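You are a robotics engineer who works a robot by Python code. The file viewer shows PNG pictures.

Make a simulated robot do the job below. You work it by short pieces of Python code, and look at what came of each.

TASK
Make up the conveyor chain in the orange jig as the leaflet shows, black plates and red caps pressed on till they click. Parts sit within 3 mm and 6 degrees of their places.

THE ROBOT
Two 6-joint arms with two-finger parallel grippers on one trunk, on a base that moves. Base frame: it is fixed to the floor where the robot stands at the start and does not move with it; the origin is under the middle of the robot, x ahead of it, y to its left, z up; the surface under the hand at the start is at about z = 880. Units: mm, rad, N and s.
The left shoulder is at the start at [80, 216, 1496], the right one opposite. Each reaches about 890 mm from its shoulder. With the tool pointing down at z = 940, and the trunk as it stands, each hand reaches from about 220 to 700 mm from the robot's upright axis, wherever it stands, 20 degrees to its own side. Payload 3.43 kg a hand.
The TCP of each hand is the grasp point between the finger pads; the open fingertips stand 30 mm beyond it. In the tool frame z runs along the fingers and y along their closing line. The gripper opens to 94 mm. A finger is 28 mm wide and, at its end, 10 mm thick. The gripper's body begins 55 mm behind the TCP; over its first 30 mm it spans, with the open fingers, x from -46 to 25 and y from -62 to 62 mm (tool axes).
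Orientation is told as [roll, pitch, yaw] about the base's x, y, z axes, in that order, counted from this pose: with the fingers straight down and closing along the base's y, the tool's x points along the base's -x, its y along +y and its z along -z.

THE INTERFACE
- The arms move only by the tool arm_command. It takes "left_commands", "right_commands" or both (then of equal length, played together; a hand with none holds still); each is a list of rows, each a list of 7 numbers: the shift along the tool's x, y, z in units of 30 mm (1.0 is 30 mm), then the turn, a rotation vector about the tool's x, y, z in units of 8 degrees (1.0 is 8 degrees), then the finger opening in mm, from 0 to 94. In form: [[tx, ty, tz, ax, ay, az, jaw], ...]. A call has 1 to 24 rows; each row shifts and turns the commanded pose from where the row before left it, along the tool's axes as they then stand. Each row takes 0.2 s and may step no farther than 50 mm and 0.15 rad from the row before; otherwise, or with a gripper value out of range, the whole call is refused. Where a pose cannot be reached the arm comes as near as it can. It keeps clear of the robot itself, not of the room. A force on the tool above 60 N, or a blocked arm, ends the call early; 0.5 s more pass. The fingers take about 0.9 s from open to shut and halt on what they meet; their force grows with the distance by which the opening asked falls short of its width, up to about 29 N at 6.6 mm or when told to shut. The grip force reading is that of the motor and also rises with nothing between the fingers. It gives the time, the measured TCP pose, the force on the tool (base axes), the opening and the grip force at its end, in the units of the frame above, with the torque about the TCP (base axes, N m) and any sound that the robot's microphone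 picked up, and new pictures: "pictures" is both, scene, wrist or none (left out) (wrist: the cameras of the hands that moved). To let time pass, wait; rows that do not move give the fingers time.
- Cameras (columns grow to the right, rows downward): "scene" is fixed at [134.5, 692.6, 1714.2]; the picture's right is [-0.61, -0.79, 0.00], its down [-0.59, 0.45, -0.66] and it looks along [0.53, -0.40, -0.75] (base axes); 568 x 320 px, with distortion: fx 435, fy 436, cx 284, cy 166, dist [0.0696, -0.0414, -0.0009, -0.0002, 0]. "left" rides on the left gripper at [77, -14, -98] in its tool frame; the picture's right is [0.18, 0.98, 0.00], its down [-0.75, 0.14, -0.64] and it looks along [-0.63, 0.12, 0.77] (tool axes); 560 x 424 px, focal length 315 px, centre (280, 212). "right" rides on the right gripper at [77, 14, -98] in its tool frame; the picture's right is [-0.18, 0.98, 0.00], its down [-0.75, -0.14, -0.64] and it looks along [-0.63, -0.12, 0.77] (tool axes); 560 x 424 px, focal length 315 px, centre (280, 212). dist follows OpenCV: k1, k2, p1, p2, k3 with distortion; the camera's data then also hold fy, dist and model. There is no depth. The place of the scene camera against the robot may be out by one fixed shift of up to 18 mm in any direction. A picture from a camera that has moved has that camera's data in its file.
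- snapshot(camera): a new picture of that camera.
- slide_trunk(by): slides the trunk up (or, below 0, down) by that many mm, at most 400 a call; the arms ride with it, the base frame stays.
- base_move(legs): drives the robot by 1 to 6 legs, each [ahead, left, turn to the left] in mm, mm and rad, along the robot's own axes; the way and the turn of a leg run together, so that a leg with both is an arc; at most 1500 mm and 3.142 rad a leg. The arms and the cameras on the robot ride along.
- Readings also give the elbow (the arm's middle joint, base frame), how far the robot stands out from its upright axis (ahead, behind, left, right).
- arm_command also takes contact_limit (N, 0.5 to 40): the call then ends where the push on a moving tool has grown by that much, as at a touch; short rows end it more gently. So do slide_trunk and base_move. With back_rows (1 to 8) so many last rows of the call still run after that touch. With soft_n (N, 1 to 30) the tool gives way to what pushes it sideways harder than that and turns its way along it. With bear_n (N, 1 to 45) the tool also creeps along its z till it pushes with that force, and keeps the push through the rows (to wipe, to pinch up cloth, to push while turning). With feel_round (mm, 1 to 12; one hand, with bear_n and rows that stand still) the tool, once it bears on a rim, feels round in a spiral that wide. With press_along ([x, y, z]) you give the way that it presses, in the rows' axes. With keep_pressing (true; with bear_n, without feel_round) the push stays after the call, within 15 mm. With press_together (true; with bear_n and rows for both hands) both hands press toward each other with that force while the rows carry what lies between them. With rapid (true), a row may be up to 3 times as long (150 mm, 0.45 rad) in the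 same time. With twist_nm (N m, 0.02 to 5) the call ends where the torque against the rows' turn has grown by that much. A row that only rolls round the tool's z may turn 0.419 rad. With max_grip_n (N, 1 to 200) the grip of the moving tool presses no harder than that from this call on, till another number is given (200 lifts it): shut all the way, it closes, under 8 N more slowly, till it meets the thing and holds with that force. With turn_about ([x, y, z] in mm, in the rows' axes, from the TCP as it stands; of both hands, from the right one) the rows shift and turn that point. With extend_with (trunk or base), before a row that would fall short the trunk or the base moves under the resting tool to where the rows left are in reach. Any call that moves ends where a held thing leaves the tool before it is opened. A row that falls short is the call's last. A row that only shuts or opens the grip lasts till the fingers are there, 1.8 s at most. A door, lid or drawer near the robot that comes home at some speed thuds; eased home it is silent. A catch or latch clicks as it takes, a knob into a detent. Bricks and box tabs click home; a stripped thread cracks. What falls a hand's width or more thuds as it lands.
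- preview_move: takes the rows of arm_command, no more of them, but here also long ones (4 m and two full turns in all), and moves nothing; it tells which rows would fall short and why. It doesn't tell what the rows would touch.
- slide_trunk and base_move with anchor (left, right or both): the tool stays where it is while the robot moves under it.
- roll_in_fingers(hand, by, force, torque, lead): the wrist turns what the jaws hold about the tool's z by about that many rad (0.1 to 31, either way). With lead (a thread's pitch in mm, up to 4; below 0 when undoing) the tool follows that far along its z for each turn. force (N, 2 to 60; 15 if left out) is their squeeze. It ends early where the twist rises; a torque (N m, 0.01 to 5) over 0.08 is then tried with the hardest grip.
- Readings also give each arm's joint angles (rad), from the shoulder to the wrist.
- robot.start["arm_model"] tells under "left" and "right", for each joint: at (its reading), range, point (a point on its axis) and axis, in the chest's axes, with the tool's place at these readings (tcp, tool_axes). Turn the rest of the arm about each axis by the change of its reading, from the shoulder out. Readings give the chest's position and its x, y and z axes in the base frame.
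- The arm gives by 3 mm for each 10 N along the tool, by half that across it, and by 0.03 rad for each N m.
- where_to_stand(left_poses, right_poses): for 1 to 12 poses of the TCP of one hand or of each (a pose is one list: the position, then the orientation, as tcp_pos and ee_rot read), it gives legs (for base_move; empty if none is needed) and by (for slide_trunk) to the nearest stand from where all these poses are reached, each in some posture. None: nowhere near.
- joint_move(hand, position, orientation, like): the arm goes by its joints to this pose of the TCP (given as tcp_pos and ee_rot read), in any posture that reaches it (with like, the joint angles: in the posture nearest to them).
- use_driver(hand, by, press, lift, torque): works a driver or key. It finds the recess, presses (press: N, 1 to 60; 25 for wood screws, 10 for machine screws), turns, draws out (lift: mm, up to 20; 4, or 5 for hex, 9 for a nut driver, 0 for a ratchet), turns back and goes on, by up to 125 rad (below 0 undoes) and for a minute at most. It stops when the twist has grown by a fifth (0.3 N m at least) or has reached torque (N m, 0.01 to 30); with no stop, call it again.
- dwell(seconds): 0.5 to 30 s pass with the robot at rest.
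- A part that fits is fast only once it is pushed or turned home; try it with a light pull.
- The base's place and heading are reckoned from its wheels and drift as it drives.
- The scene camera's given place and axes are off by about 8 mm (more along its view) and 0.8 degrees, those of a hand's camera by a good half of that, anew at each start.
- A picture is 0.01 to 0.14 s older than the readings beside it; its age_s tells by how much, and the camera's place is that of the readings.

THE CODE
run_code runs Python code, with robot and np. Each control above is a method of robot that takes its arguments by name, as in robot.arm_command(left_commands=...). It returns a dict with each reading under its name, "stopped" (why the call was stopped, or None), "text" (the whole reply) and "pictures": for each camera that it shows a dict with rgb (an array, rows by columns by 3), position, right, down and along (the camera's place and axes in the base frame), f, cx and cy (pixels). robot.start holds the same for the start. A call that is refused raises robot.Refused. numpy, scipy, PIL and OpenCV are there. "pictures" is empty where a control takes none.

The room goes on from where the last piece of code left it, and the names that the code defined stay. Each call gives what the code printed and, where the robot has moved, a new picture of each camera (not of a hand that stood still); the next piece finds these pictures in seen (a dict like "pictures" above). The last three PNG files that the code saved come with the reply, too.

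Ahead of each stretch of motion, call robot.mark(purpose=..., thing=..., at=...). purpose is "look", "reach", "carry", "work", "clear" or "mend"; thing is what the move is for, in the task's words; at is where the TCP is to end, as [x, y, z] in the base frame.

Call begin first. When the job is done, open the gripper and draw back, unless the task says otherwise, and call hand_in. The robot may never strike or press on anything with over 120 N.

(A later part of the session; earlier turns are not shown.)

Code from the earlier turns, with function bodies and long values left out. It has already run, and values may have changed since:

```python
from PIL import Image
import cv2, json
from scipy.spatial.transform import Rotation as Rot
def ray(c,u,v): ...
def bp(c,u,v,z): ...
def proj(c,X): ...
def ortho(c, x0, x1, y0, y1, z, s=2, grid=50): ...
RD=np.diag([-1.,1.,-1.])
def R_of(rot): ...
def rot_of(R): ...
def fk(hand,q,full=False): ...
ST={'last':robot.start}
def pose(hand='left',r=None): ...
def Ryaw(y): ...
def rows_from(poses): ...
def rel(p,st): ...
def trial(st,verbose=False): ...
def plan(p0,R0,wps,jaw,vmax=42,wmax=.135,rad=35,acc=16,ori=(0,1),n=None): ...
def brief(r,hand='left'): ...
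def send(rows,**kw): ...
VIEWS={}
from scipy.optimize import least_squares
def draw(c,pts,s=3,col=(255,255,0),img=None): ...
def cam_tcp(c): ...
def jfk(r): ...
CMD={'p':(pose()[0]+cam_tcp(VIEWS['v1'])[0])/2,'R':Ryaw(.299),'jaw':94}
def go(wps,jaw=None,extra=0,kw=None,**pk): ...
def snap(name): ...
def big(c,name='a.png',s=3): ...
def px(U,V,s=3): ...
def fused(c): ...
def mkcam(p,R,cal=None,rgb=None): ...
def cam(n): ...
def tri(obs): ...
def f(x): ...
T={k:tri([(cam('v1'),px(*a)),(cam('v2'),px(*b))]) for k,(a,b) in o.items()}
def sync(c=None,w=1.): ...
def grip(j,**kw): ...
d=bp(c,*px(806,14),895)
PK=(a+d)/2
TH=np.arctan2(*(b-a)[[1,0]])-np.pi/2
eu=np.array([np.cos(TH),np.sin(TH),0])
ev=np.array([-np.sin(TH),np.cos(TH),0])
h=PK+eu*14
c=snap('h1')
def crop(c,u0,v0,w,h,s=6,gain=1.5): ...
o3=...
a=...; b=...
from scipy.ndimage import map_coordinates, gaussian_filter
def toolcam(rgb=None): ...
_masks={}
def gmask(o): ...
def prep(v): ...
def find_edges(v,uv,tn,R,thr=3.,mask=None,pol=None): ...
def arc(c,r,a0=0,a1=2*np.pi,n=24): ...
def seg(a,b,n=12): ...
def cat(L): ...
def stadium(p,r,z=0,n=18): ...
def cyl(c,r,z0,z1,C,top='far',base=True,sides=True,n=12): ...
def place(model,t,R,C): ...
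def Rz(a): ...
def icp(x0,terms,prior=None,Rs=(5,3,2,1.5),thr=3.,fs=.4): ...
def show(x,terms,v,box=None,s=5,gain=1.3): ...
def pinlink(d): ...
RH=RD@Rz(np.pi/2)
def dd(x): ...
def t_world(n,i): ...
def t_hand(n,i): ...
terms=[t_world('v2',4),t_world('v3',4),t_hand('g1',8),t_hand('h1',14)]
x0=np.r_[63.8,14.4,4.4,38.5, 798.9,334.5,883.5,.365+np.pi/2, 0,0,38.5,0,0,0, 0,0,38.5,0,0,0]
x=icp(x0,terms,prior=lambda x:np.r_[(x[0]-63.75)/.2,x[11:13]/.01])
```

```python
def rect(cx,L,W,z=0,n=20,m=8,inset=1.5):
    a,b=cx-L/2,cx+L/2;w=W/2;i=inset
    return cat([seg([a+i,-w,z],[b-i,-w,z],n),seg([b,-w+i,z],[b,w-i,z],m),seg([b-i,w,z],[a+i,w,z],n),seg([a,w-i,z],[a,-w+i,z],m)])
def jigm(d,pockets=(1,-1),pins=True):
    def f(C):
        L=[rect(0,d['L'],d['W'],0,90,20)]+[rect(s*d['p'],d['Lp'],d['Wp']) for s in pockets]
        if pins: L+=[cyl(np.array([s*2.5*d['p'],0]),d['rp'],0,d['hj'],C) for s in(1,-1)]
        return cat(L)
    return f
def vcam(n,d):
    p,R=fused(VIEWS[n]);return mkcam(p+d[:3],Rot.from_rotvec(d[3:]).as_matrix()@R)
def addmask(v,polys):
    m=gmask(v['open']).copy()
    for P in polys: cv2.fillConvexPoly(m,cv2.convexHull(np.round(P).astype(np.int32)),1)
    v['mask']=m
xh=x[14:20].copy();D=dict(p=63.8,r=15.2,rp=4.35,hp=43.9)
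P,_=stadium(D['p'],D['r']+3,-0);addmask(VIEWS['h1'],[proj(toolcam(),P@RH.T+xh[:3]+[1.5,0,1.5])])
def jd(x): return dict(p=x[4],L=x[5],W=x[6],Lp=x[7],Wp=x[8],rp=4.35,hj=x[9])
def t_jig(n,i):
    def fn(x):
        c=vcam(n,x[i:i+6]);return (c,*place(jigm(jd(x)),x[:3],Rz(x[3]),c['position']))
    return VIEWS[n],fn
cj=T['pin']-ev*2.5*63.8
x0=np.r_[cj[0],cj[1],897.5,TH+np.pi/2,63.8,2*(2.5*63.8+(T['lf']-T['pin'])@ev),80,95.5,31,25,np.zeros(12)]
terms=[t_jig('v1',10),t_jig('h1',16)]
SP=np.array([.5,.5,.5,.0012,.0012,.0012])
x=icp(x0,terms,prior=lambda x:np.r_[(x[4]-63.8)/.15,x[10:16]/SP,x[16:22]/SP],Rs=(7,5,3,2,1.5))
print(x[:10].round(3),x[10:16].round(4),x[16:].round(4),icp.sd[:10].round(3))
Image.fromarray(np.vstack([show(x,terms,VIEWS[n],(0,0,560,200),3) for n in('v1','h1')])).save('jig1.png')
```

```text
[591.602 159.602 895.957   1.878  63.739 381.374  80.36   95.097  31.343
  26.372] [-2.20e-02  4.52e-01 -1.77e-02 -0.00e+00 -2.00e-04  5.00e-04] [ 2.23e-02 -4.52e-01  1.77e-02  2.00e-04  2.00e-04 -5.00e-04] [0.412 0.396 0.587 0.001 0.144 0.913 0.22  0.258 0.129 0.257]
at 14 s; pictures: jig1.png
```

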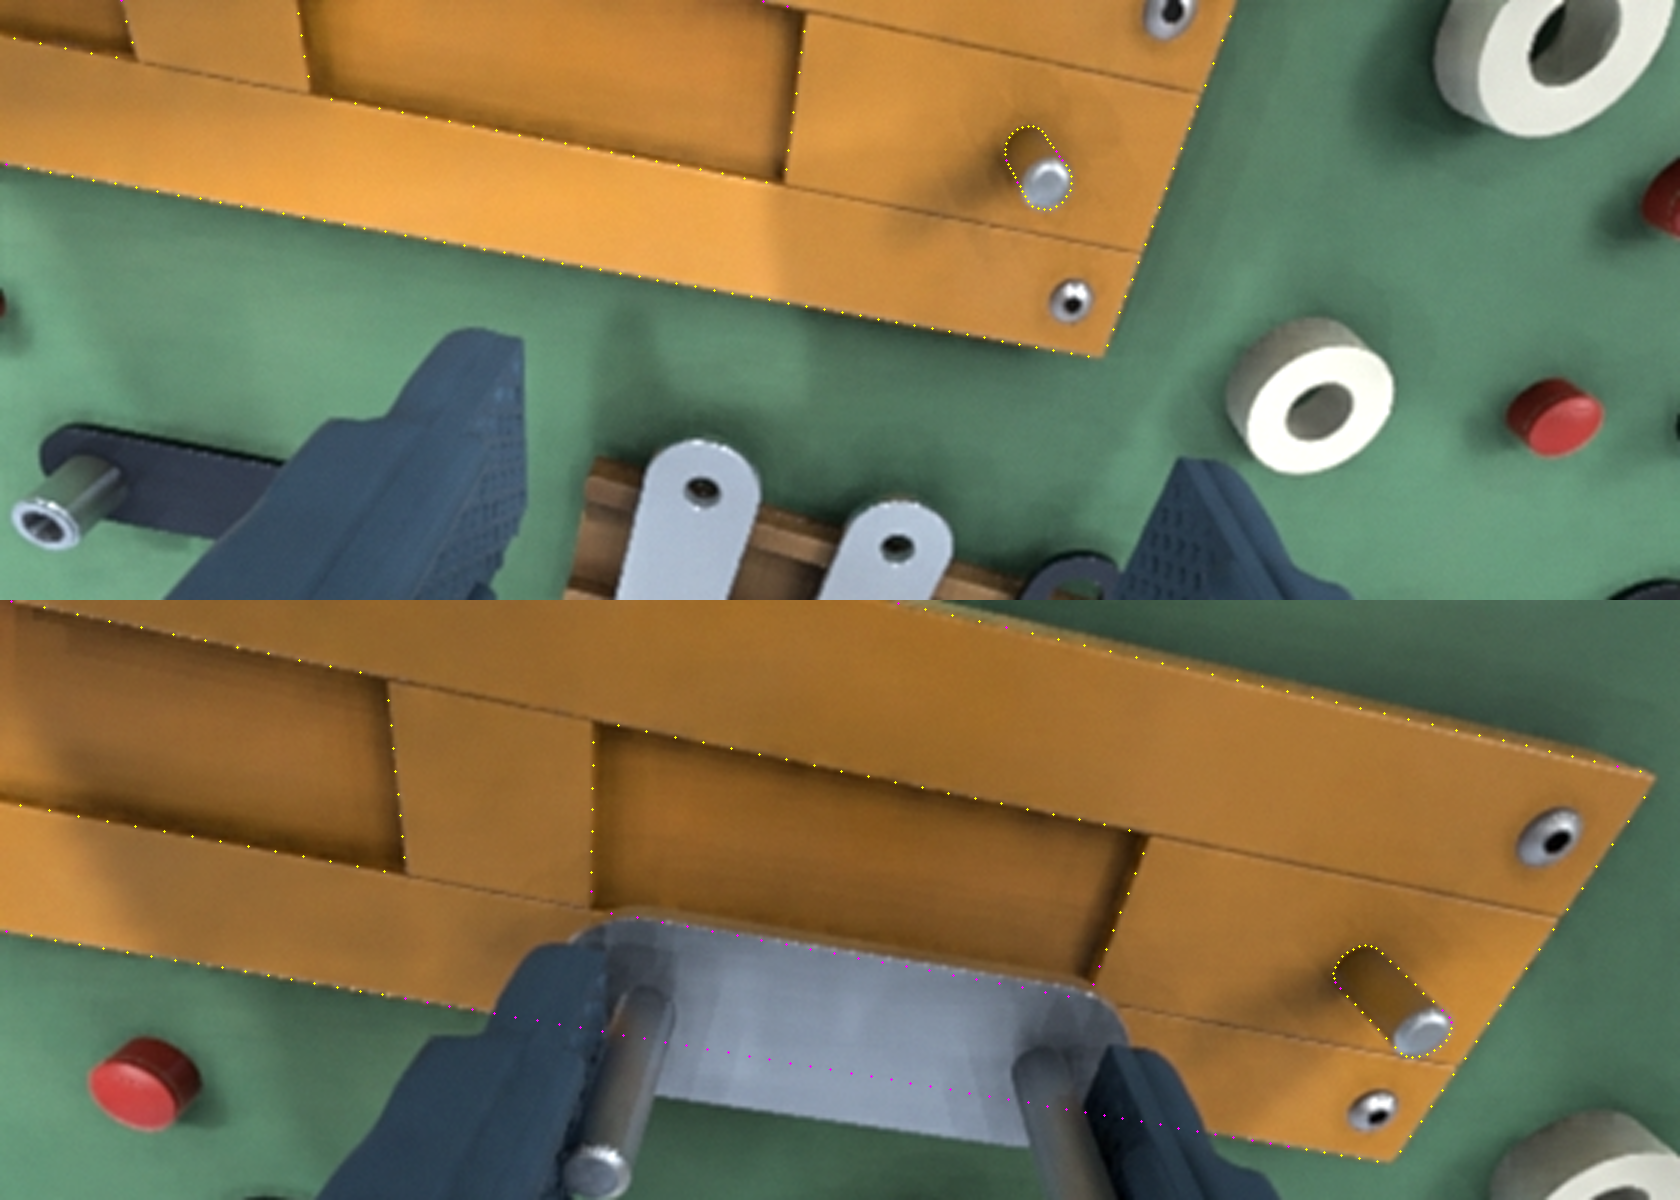

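```python
JG=dict(t=x[:3].copy(),a=x[3]);JD=jd(x)
def setfit(n,d):
    p,R=fused(VIEWS[n]);VIEWS[n]['fit']=(p+d[:3],Rot.from_rotvec(d[3:]).as_matrix()@R)
setfit('v1',x[10:16]);setfit('h1',x[16:22])
def jp(s,z=0,y=0): return JG['t']+Rz(JG['a'])@np.array([s*JD['p'],y,z])
def tool_for(tw,Rw,xh,RHm):
    Rh=Rot.from_rotvec(xh[3:]).as_matrix()@RHm
    R=Rw@Rh.T;return tw-R@xh[:3],R
sync(VIEWS['h1'])
xh2=xh.copy();xh2[3:5]=0
p,R=tool_for(jp(1,8),Rz(JG['a']),xh2,RH);print(p,rot_of(R))
go([p+[0,0,10],(p,R)],vmax=15,acc=8,rad=12)
c=snap('h2')
def fit_pl(n,xh,pockets=(1,-1),rh=RH):
    v=VIEWS[n];v.pop('mask',None);c=toolcam()
    terms=[(v,lambda x:(c,*place(pinlink(D),x[:3],Rot.from_rotvec(x[3:6]).as_matrix()@rh,c['position'])))]
    xh=icp(xh,terms,prior=lambda x:x[3:5]/.02);print('in hand',xh.round(3),icp.sd.round(3))
    o=show(xh,terms,v,(100,60,360,180),4)
    P,_=stadium(D['p'],D['r']+1.5,0);Rh=Rot.from_rotvec(xh[3:]).as_matrix()@rh
    addmask(v,[proj(c,np.vstack([P,P-[0,0,4]])@Rh.T+xh[:3])]+[proj(c,np.vstack([arc([s*D['p']/2,0,z],6)[0] for z in(0,45)])@Rh.T+xh[:3]) for s in(1,-1)])
    return xh,o
def fit_view(n,model=None,sp=2.,Rs=(5,3,2,1.5)):
    v=VIEWS[n];model=model or jigm(JD)
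    def fn(x):
        c=vcam(n,x);return (c,*place(model,JG['t'],Rz(JG['a']),c['position']))
    terms=[(v,fn)];d=icp(np.zeros(6),terms,prior=lambda x:x/(SP*[sp,sp,sp,1.5,1.5,1.5]),Rs=Rs);setfit(n,d);print('view corr',d.round(4),icp.sd.round(4))
    return show(d,terms,v,(0,0,560,260),3)
def offs(n,xh,s,rh=RH):
    p,R=VIEWS[n]['fit'];Rw=R@Rot.from_rotvec(xh[3:]).as_matrix()@rh;J=Rz(JG['a'])
    print('part in jig frame',(J.T@(p+R@xh[:3]-jp(s))).round(2),Rot.from_matrix(J.T@Rw).as_rotvec().round(4))
D=dict(p=63.7,r=15.25,rp=4.35,hp=43.8)
xh,o1=fit_pl('h2',xh);o2=fit_view('h2');offs('h2',xh,1)
Image.fromarray(o1).save('p1.png');Image.fromarray(o2).save('p2.png')
```

```text
[571.37387727 219.49564252 948.32311114] [0.         0.         0.28645909]
t 15.2 stop None pos [570.0, 219.3, 946.2] rot [-0.002, 0.001, 0.284] F [-0.7, 0.4, -0.8] T [0.03, -0.01, 0.0] open 71.8 grip 29.4 chest z 1494.5
   >> left joints allow a turn about the tool's z of: [3.316, -2.443]
   cmd [571.4 219.5 948.3] [0.     0.     0.2865]
   tcp [570.  219.3 946.2] [-0.002  0.001  0.284]
   cam [571.1 219.6 947.1] [-0.0022 -0.0017  0.2851]
   jfk [569.6 220.1 946. ] [-0.0011  0.0018  0.2853]
in hand [-9.1500e-01  5.4800e-01  4.3896e+01 -2.0000e-03 -6.0000e-03 -2.1000e-02] [0.139 0.082 0.264 0.004 0.004 0.003]
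view corr [-7.740e-02 -4.503e-01  5.609e-01 -6.000e-04 -2.000e-04 -3.000e-04] [0.0791 0.1453 0.1039 0.0012 0.0014 0.0006]
part in jig frame [0.   1.49 7.14] [-0.0059  0.0002 -0.0023]
at 15 s; pictures: scene, left, p1.png, p2.png
```

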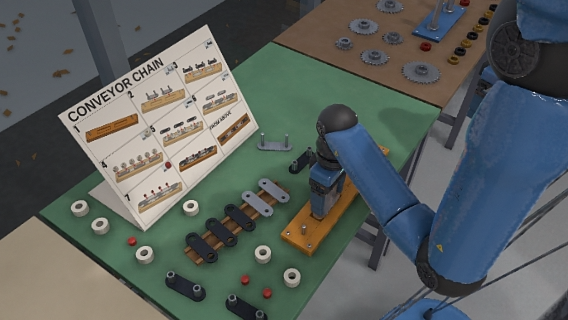

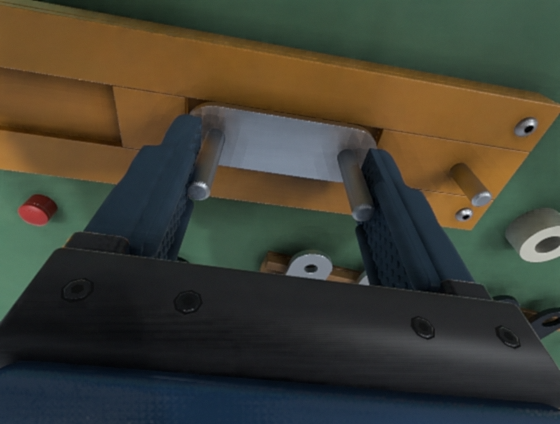

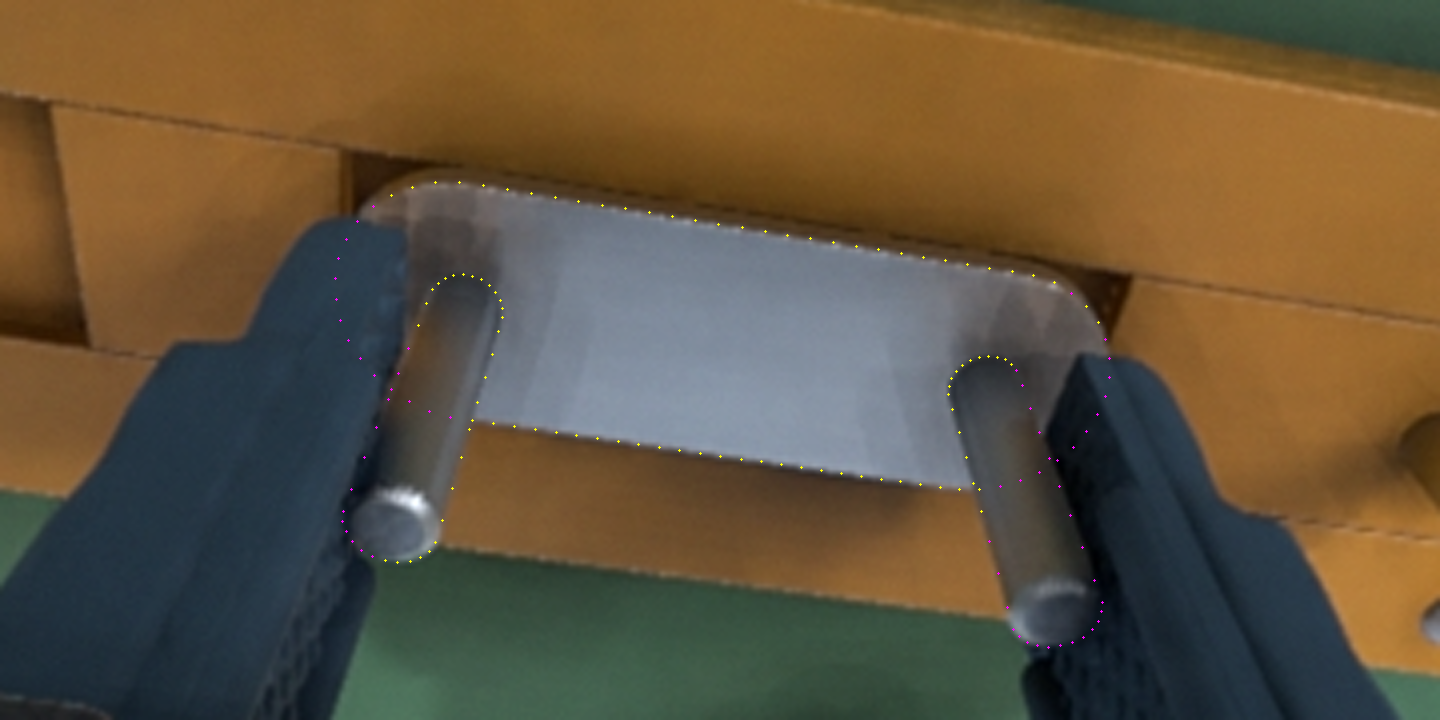

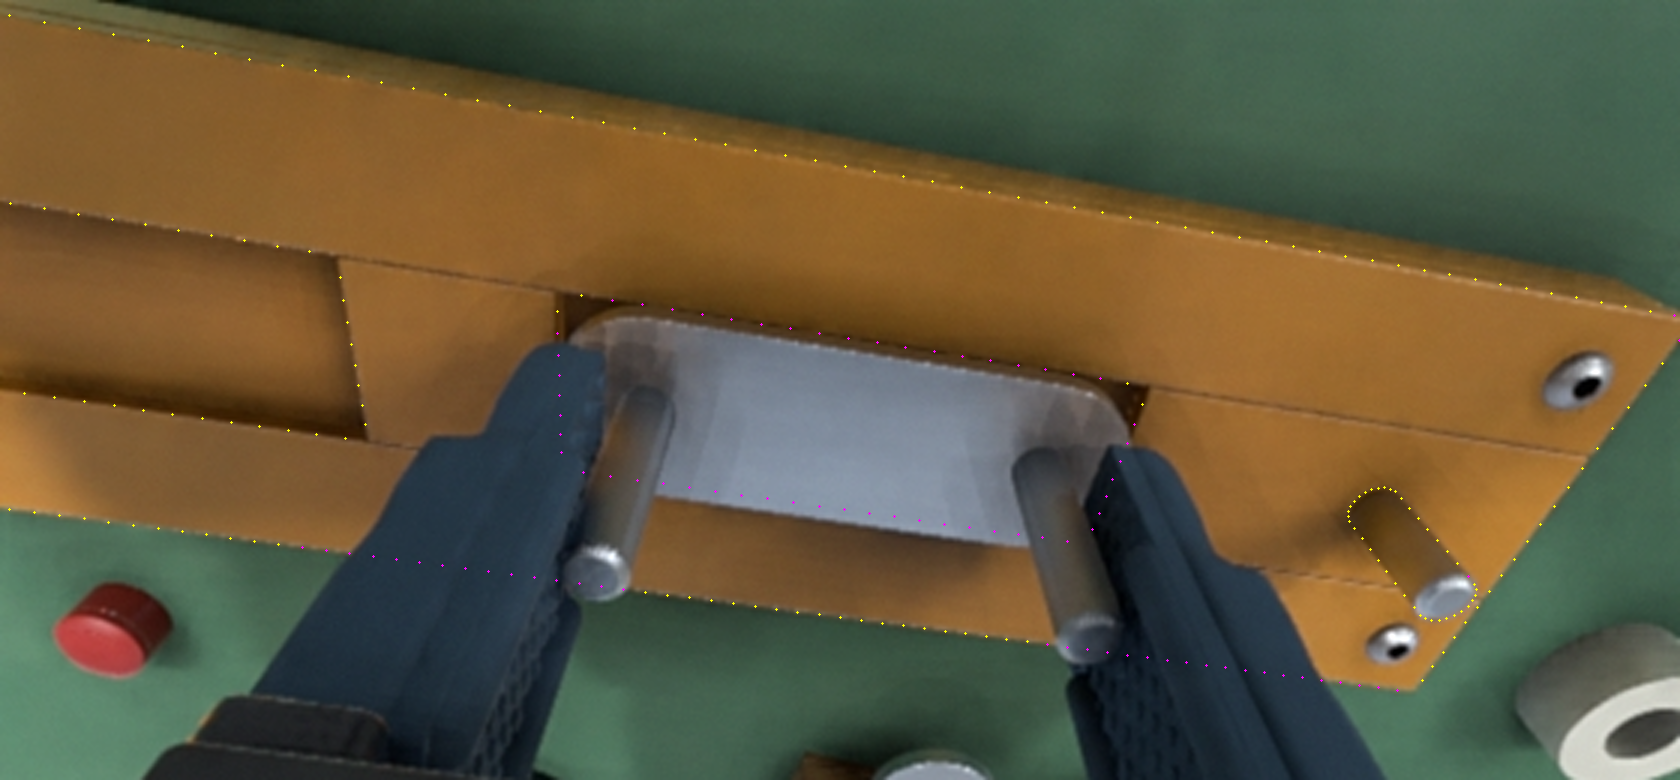

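```python
sync(VIEWS['h2'])
xh2=xh.copy();xh2[3:5]=0
p,R=tool_for(jp(1,-1.5,.15),Rz(JG['a']),xh2,RH);print(p,rot_of(R))
q=p.copy();q[2]=CMD['p'][2]-1
A=[(CMD['p'],CMD['R'],0),(q,R,0)]+[(q+(p-q)*t,R,0) for t in np.linspace(0,1,6)[1:]]
r=send(rows_from(A),contact_limit=4);CMD['p'],CMD['R']=p,R
c=snap('h3')
xh,o1=fit_pl('h3',xh);o2=fit_view('h3');offs('h3',xh,1)
Image.fromarray(o1).save('p1.png')
```

```text
[571.45138659 219.5236307  938.35309256] [0.         0.         0.28686661]
t 16.6 stop None pos [572.2, 219.5, 938.1] rot [0.006, 0.0, 0.285] F [0.3, 1.1, -0.1] T [-0.03, 0.03, -0.04] open 71.8 grip 29.0 chest z 1494.5
   >> left joints allow a turn about the tool's z of: [3.316, -2.443]
   cmd [571.5 219.5 938.4] [0.     0.     0.2869]
   tcp [572.2 219.5 938.1] [0.006 0.    0.285]
   cam [571.6 219.3 939.2] [5.500e-03 1.000e-04 2.829e-01]
   jfk [571.8 219.8 939. ] [ 0.0054 -0.0005  0.2835]
in hand [-9.7800e-01  5.3600e-01  4.3988e+01 -6.0000e-03  9.0000e-03 -2.3000e-02] [0.142 0.08  0.27  0.004 0.004 0.003]
view corr [-1.659e-01 -3.817e-01  9.063e-01 -3.000e-04 -1.000e-04  6.000e-04] [0.0708 0.1288 0.0954 0.0012 0.0014 0.0006]
part in jig frame [-0.19 -0.05 -0.29] [ 0.0088 -0.0117 -0.0001]
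at 17 s; pictures: scene, left, p1.png
```

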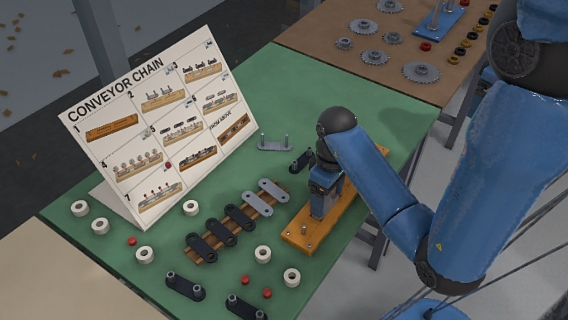

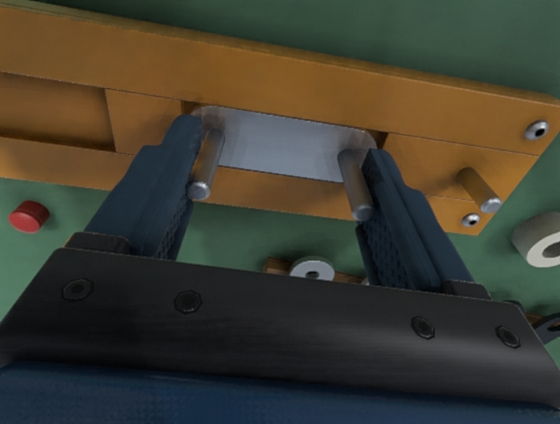

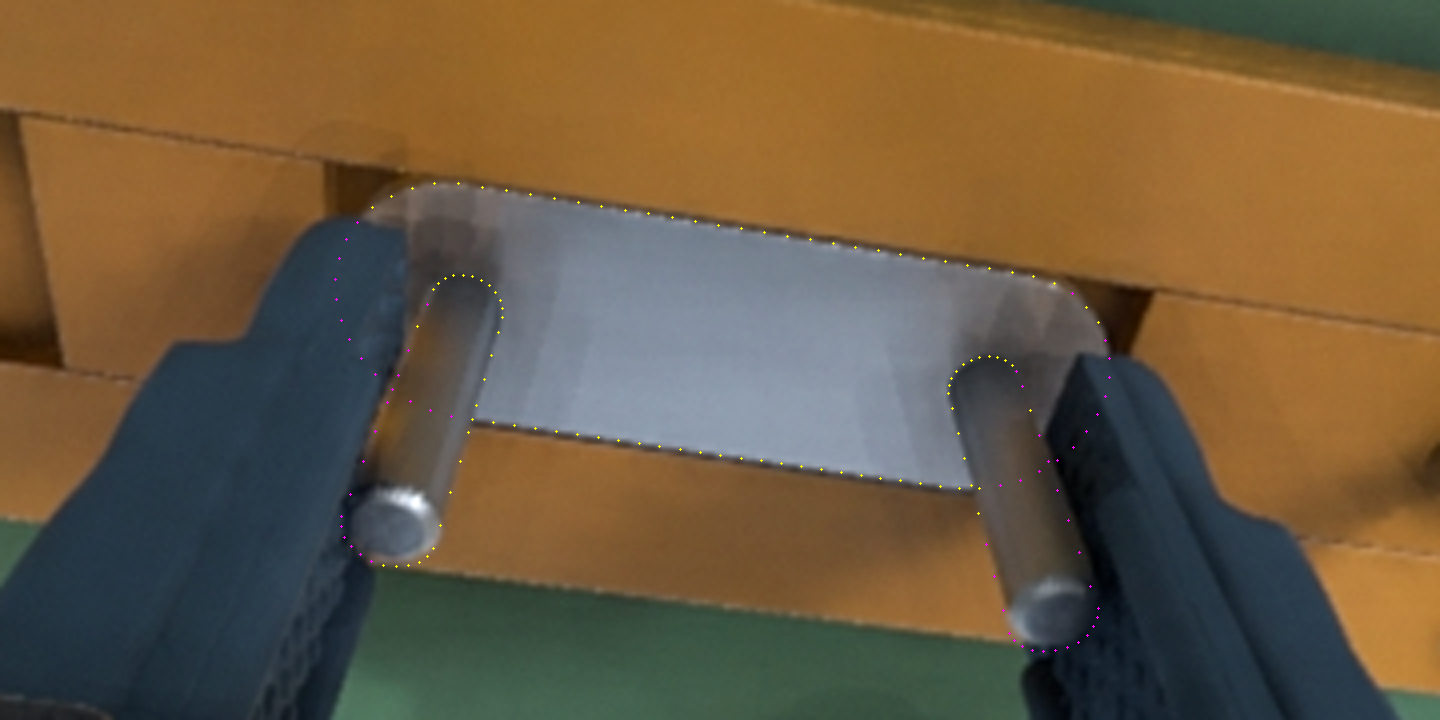

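```python
a=bp(cam('v2'),*px(108,356),880.5);b=bp(cam('v3'),*px(163,134),880.5);print(a,b,np.linalg.norm(a-b))
def fit_world(names,model,t,a,Rs=(6,4,2.5,1.5),zs=.5,thr=3.):
    terms=[(VIEWS[n],(lambda c:lambda x:(c,*place(model,x[:3],Rz(x[3]),c['position'])))(cam(n))) for n in names]
    x=icp(np.r_[t,a],terms,prior=lambda x:np.r_[(x[2]-t[2])/zs,(x[3]-a)/.3],Rs=Rs,thr=thr);print('world',x.round(3),icp.sd.round(3));fit_world.terms=terms
    return x
xB=fit_world(['v2','v3'],pinlink(D),(a+b)/2,np.arctan2(*(b-a)[[1,0]]))
robot.mark(purpose='clear',thing='first grey pin link',at=[571,219,990])
sync(VIEWS['h3']);grip(88)
robot.mark(purpose='reach',thing='second grey pin link',at=[float(xB[0]),float(xB[1]),919])
p=CMD['p'].copy()
go([[p[0],p[1],1000],[xB[0]-5,xB[1],1000],([xB[0],xB[1],975],Ryaw(xB[3]-np.pi/2))],rad=25,ori=('d',45,10))
c=snap('v4');xB=fit_world(['v4'],pinlink(D),xB[:3],xB[3]);Image.fromarray(show(xB,fit_world.terms,c,None,3)).save('p1.png')
```

```text
[793.60952495 165.37301865 880.5       ] [835.21812311 214.45129191 880.5       ] 64.34246145818925
world [8.12865e+02 1.90681e+02 8.80520e+02 8.76000e-01] [0.288 0.215 0.435 0.003]
t 17.4 stop None pos [573.2, 220.1, 938.3] rot [0.006, 0.001, 0.285] F [0.0, 0.0, -0.3] T [0.0, 0.01, 0.01] open 88.2 grip 0.1 chest z 1494.5
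   >> left joints allow a turn about the tool's z of: [3.316, -2.443]
t 20.2 stop None pos [814.4, 192.0, 972.5] rot [0.001, 0.0, -0.695] F [-0.2, -0.5, 0.7] T [-0.04, -0.04, 0.03] open 88.2 grip 0.1 chest z 1494.5
   >> left joints allow a turn about the tool's z of: [2.443, -3.491]
   cmd [812.9 190.7 975. ] [ 0.      0.     -0.6943]
   tcp [814.4 192.  972.5] [ 0.001  0.    -0.695]
   cam [815.1 191.1 973.8] [ 0.0021 -0.0008 -0.6946]
   jfk [812.7 192.5 972.6] [ 0.0021  0.0008 -0.6942]
world [8.12976e+02 1.90378e+02 8.80842e+02 8.68000e-01] [0.082 0.07  0.216 0.002]
at 20 s; pictures: scene, left, p1.png
```

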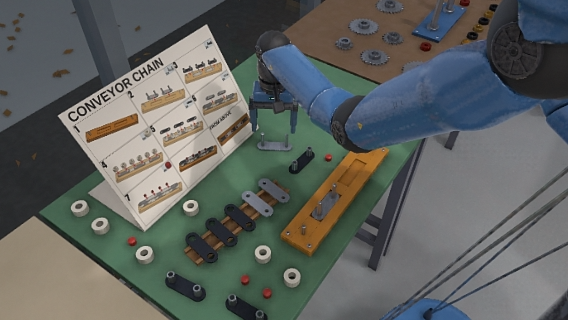

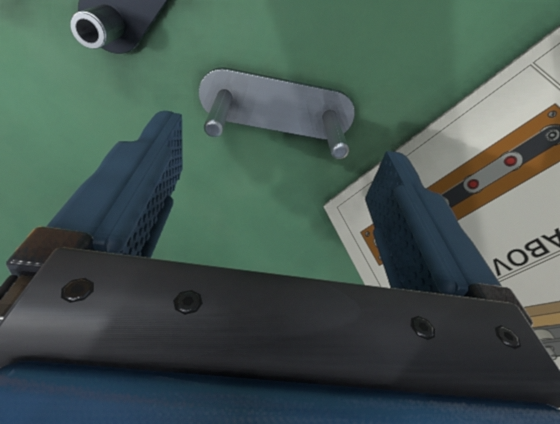

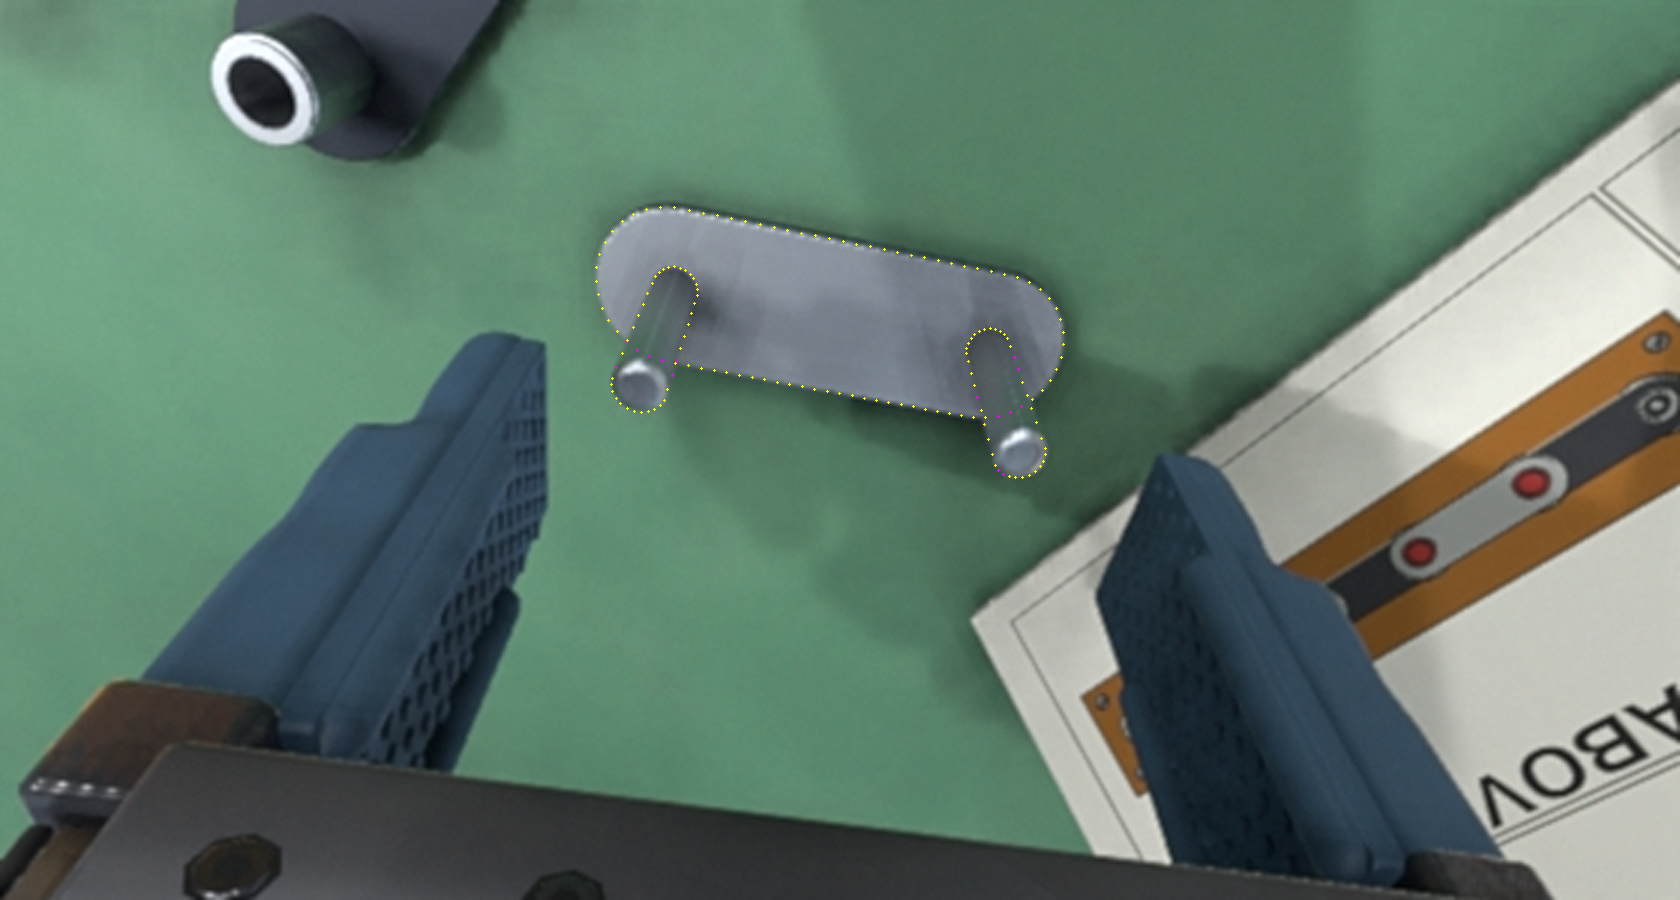

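```python
sync(VIEWS['v4'])
go([([xB[0],xB[1],917.5],Ryaw(xB[3]-np.pi/2))],vmax=20,acc=10)
r=grip(0)
assert 69<r['left_opening']<74
sync(w=.5)
xh=np.array([0,.5,39.,0,0,0])
p,R=tool_for(jp(-1,14),Rz(JG['a']),xh,RH)
robot.mark(purpose='carry',thing='second grey pin link',at=[float(p[0]),float(p[1]),935])
q=CMD['p'].copy()
go([[q[0],q[1],990],p+[0,0,38],(p,R)],rad=30,ori=('d',30,25))
c=snap('h4')
xh,o1=fit_pl('h4',xh);o2=fit_view('h4');offs('h4',xh,-1)
Image.fromarray(o1).save('p1.png');Image.fromarray(o2).save('p2.png')
```

```text
t 21.7 stop None pos [811.5, 188.3, 918.9] rot [0.002, 0.001, -0.701] F [-0.6, -0.1, -0.3] T [-0.01, -0.02, 0.02] open 88.2 grip 0.1 chest z 1494.5
   >> left joints allow a turn about the tool's z of: [2.443, -3.491]
t 23.1 stop None pos [811.9, 188.6, 919.3] rot [0.002, 0.003, -0.701] F [-0.6, -0.1, 0.3] T [0.01, -0.01, -0.04] open 72.0 grip 28.8 chest z 1494.5
   >> left joints allow a turn about the tool's z of: [2.443, -3.491]
t 26.0 stop None pos [610.1, 97.4, 949.4] rot [-0.005, 0.001, 0.306] F [0.4, -0.1, -0.9] T [0.03, 0.03, 0.01] open 72.0 grip 28.9 chest z 1494.5
   >> left joints allow a turn about the tool's z of: [3.665, -2.094]
   cmd [611.   98.4 949. ] [0.     0.     0.3074]
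   tcp [610.1  97.4 949.4] [-0.005  0.001  0.306]
   cam [611.1  97.7 949.3] [-0.0068 -0.0005  0.3044]
   jfk [609.9  97.7 948.3] [-0.0061  0.0006  0.3048]
in hand [-7.2300e-01  5.2400e-01  3.7949e+01 -3.0000e-03 -5.0000e-03 -4.0000e-03] [0.173 0.084 0.317 0.004 0.006 0.003]
view corr [-8.5550e-01 -1.0962e+00 -4.6600e-02 -4.0000e-04 -1.0000e-04  4.0000e-04] [0.0919 0.1252 0.1299 0.001  0.0015 0.0006]
part in jig frame [-1.56  1.31 15.05] [-0.0045  0.0037  0.0019]
at 26 s; pictures: scene, left, p1.png, p2.png
```

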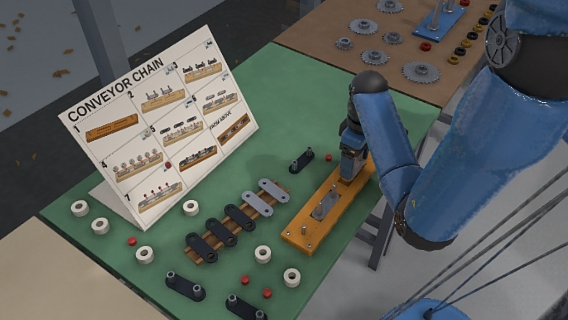

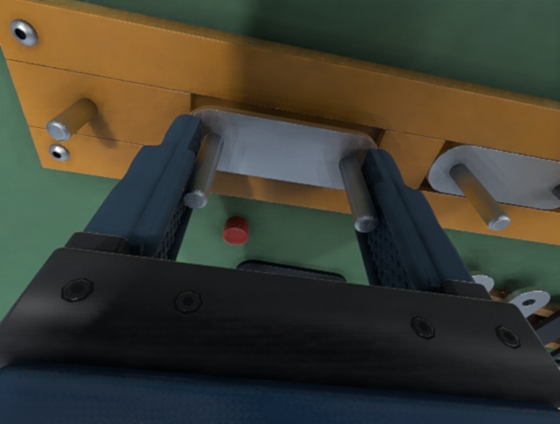

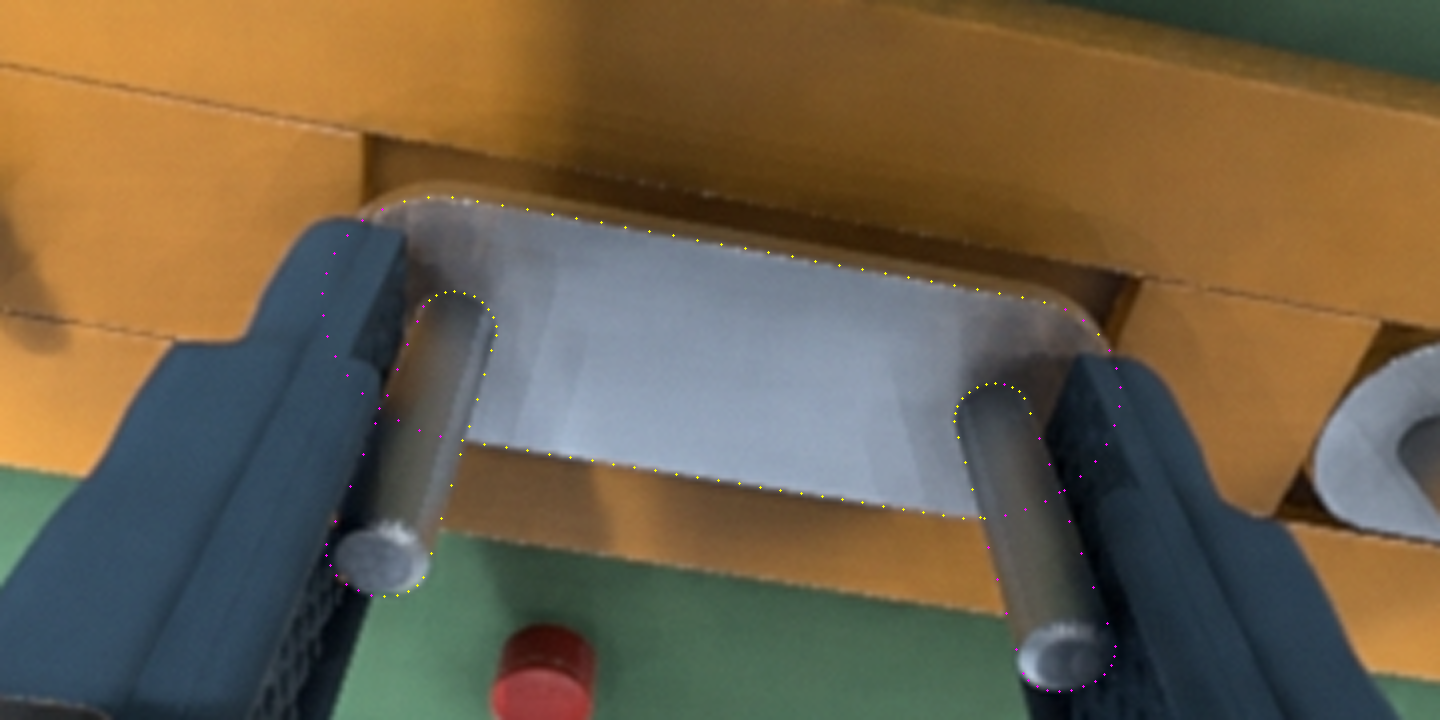

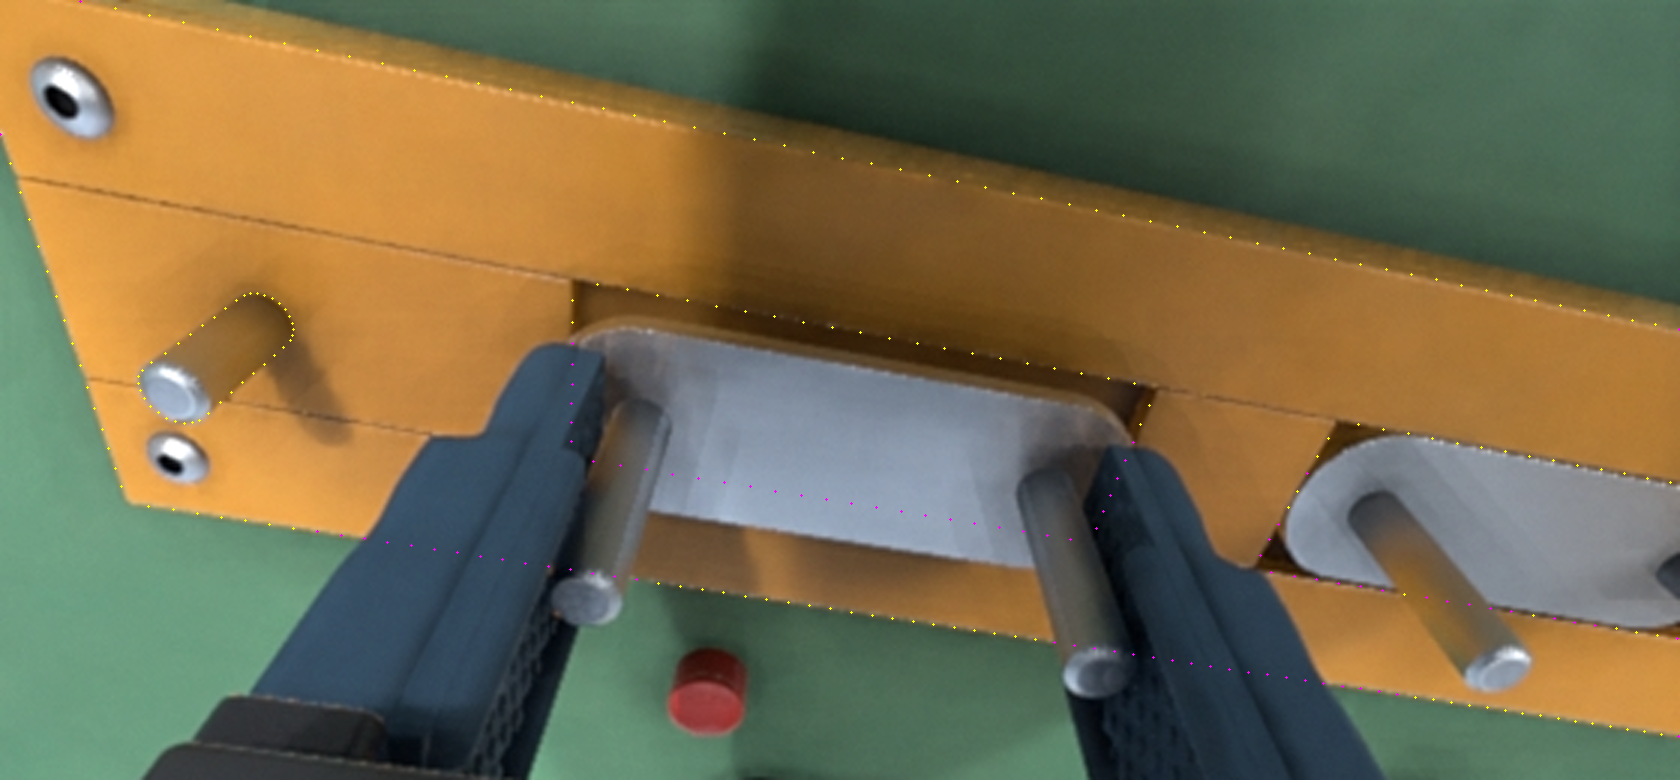

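```python
RAW={'p':VIEWS['h4']['fit'][0].copy(),'R':VIEWS['h4']['fit'][1].copy()}
def send(rows,**kw):
    while True:
        for w in rows[:24]:
            RAW['p']=RAW['p']+RAW['R']@np.array(w[:3])*30;RAW['R']=RAW['R']@Rot.from_rotvec(np.array(w[3:6])*np.radians(8)).as_matrix()
        r=robot.arm_command(left_commands=rows[:24],**kw);ST['last']=r;rows=rows[24:]
        if not rows or r['stopped']: break
    if r['stopped'] or 'bear_n' in kw or 'soft_n' in kw: RAW['p'],RAW['R']=pose()
    brief(r);return r
def brief(r,hand='left'):
    print('t',r['time'],'stop',r['stopped'],'pos',r[hand+'_tcp_pos'],'rot',r[hand+'_ee_rot'],'F',r[hand+'_wrist_force'],'T',r[hand+'_torque'],'open',r[hand+'_opening'],'grip',r[hand+'_gripper_force'],'chest z',r['chest position'][2])
    known=('time','left_','right_','trunk travel','robot x','stands out','chest ','left joints allow','right joints allow')
    ex=[l for l in r['text'].split('\n') if not l.startswith(known)]
    if ex: print('   >>',' | '.join(ex))
def snap(name):
    r=robot.snapshot(camera='left');c=dict(r['pictures']['left'])
    c['tcp'],c['R']=pose();c['open']=ST['last']['left_opening'];c['cmd']=(CMD['p'].copy(),CMD['R'].copy());c['raw']=(RAW['p'].copy(),RAW['R'].copy());c['rd']={k:v for k,v in ST['last'].items() if k!='pictures'};VIEWS[name]=c
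    p,R=fused(c);print('  ',name,'fused',p.round(1),rot_of(R).round(4),'-cmd',(p-CMD['p']).round(1),'-raw',(p-RAW['p']).round(1))
    return c
def lower(p,R,lim=4,step=2.,first=1.,**kw):
    q=p.copy();q[2]=CMD['p'][2]-first;n=max(1,int(np.ceil((q[2]-p[2])/step)));j=CMD['jaw']
    A=[(CMD['p'],CMD['R'],j),(q,R,j)]+[(q+(p-q)*t,R,j) for t in np.linspace(0,1,n+1)[1:]]
    r=send(rows_from(A),contact_limit=lim,**kw)
    if r['stopped']: sync()
    else: CMD['p'],CMD['R']=p.copy(),R
    return r
sync(VIEWS['h4'])
xh2=xh.copy();xh2[3:5]=0
p,R=tool_for(jp(-1,6.5,0),Rz(JG['a']),xh2,RH)
go([(p,R)],vmax=4,acc=4)
c=snap('h5');xh,o1=fit_pl('h5',xh);o2=fit_view('h5');offs('h5',xh,-1);print(c['fit'][0]-c['raw'][0])
Image.fromarray(o1).save('p1.png')
```

```text
t 26.9 stop None pos [612.9, 99.9, 941.5] rot [0.007, -0.001, 0.306] F [0.7, 0.6, -1.6] T [0.0, 0.03, 0.02] open 72.0 grip 28.8 chest z 1494.5
   h5 fused [612.4  99.9 941.2] [ 0.007  -0.0011  0.3056] -cmd [2.1 1.7 0.8] -raw [2.1 1.7 0.8]
in hand [-6.570e-01  5.090e-01  3.787e+01 -3.000e-03 -6.000e-03 -4.000e-03] [0.173 0.085 0.319 0.005 0.006 0.003]
view corr [-9.7910e-01 -1.2761e+00  6.5400e-01 -7.0000e-04 -4.0000e-04  1.0000e-04] [0.0864 0.123  0.1258 0.001  0.0015 0.0006]
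part in jig frame [ 0.31 -1.17  8.05] [-0.0068 -0.0093  0.0025]
[1.1073766  0.442012   1.46632828]
at 27 s; pictures: scene, left, p1.png
```

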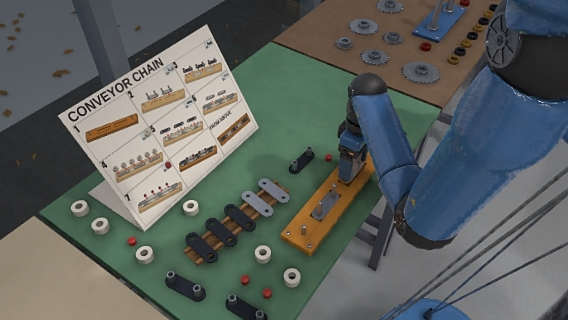

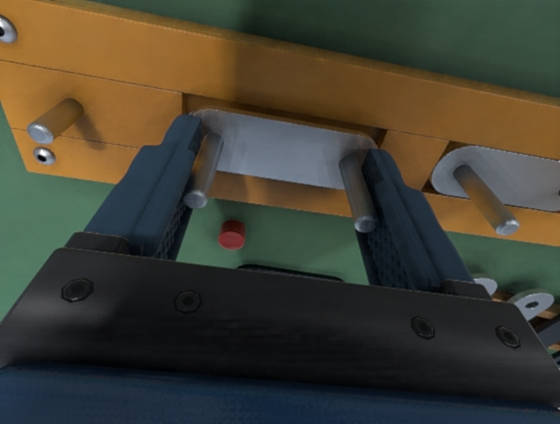

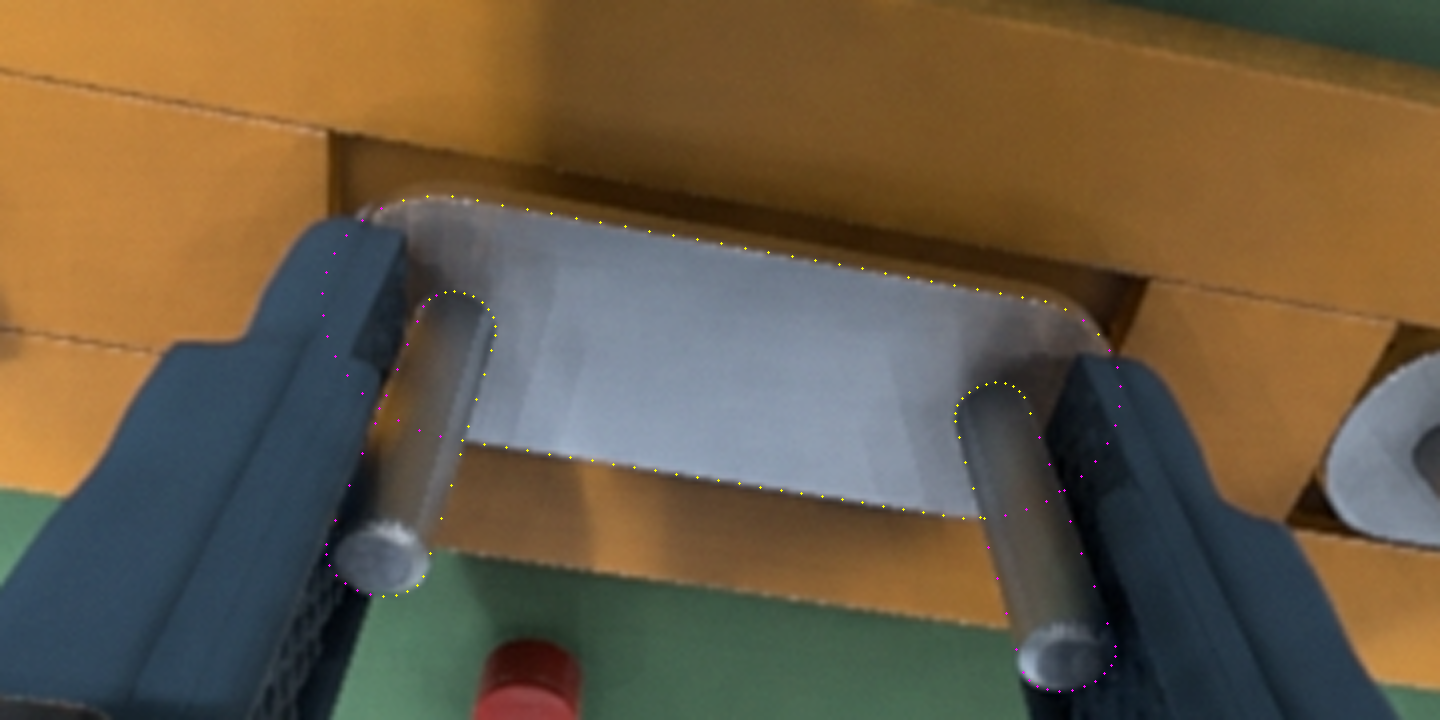

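```python
sync(VIEWS['h5'])
p,R=tool_for(jp(-1,-1.5,0),Rz(JG['a']),xh2,RH)
r=lower(p,R,4)
c=snap('h6');xh,o1=fit_pl('h6',xh);o2=fit_view('h6');offs('h6',xh,-1);print(c['fit'][0]-c['raw'][0])
Image.fromarray(o1).save('p1.png')
```

```text
t 28.4 stop stopped in row 5 (left hand): the force on the tool changed by as much as was asked; the commanded pose now lies on the row's line, as far along as the tool got pos [610.6, 100.6, 939.4] rot [-0.001, 0.002, 0.304] F [0.1, -0.1, -1.4] T [0.01, 0.02, -0.03] open 72.0 grip 28.8 chest z 1494.5
   >> stopped in row 5 (left hand): the force on the tool changed by as much as was asked; the commanded pose now lies on the row's line, as far along as the tool got
   h6 fused [610.8  99.3 938.6] [-1.500e-03  1.000e-04  3.045e-01] -cmd [ 0.1 -0.3 -0.2] -raw [ 0.2 -1.3 -0.8]
in hand [-7.1300e-01  5.2400e-01  3.7972e+01 -2.0000e-03 -6.0000e-03 -3.0000e-03] [0.164 0.084 0.304 0.004 0.005 0.003]
view corr [-8.4690e-01 -1.1806e+00 -9.4100e-02 -5.0000e-04 -3.0000e-04  4.0000e-04] [0.0821 0.1218 0.1261 0.001  0.0015 0.0006]
part in jig frame [0.04 0.4  4.59] [-0.0065  0.0004  0.0006]
[-0.65576571 -2.47127524 -0.87425327]
at 28 s; pictures: scene, left, p1.png
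```

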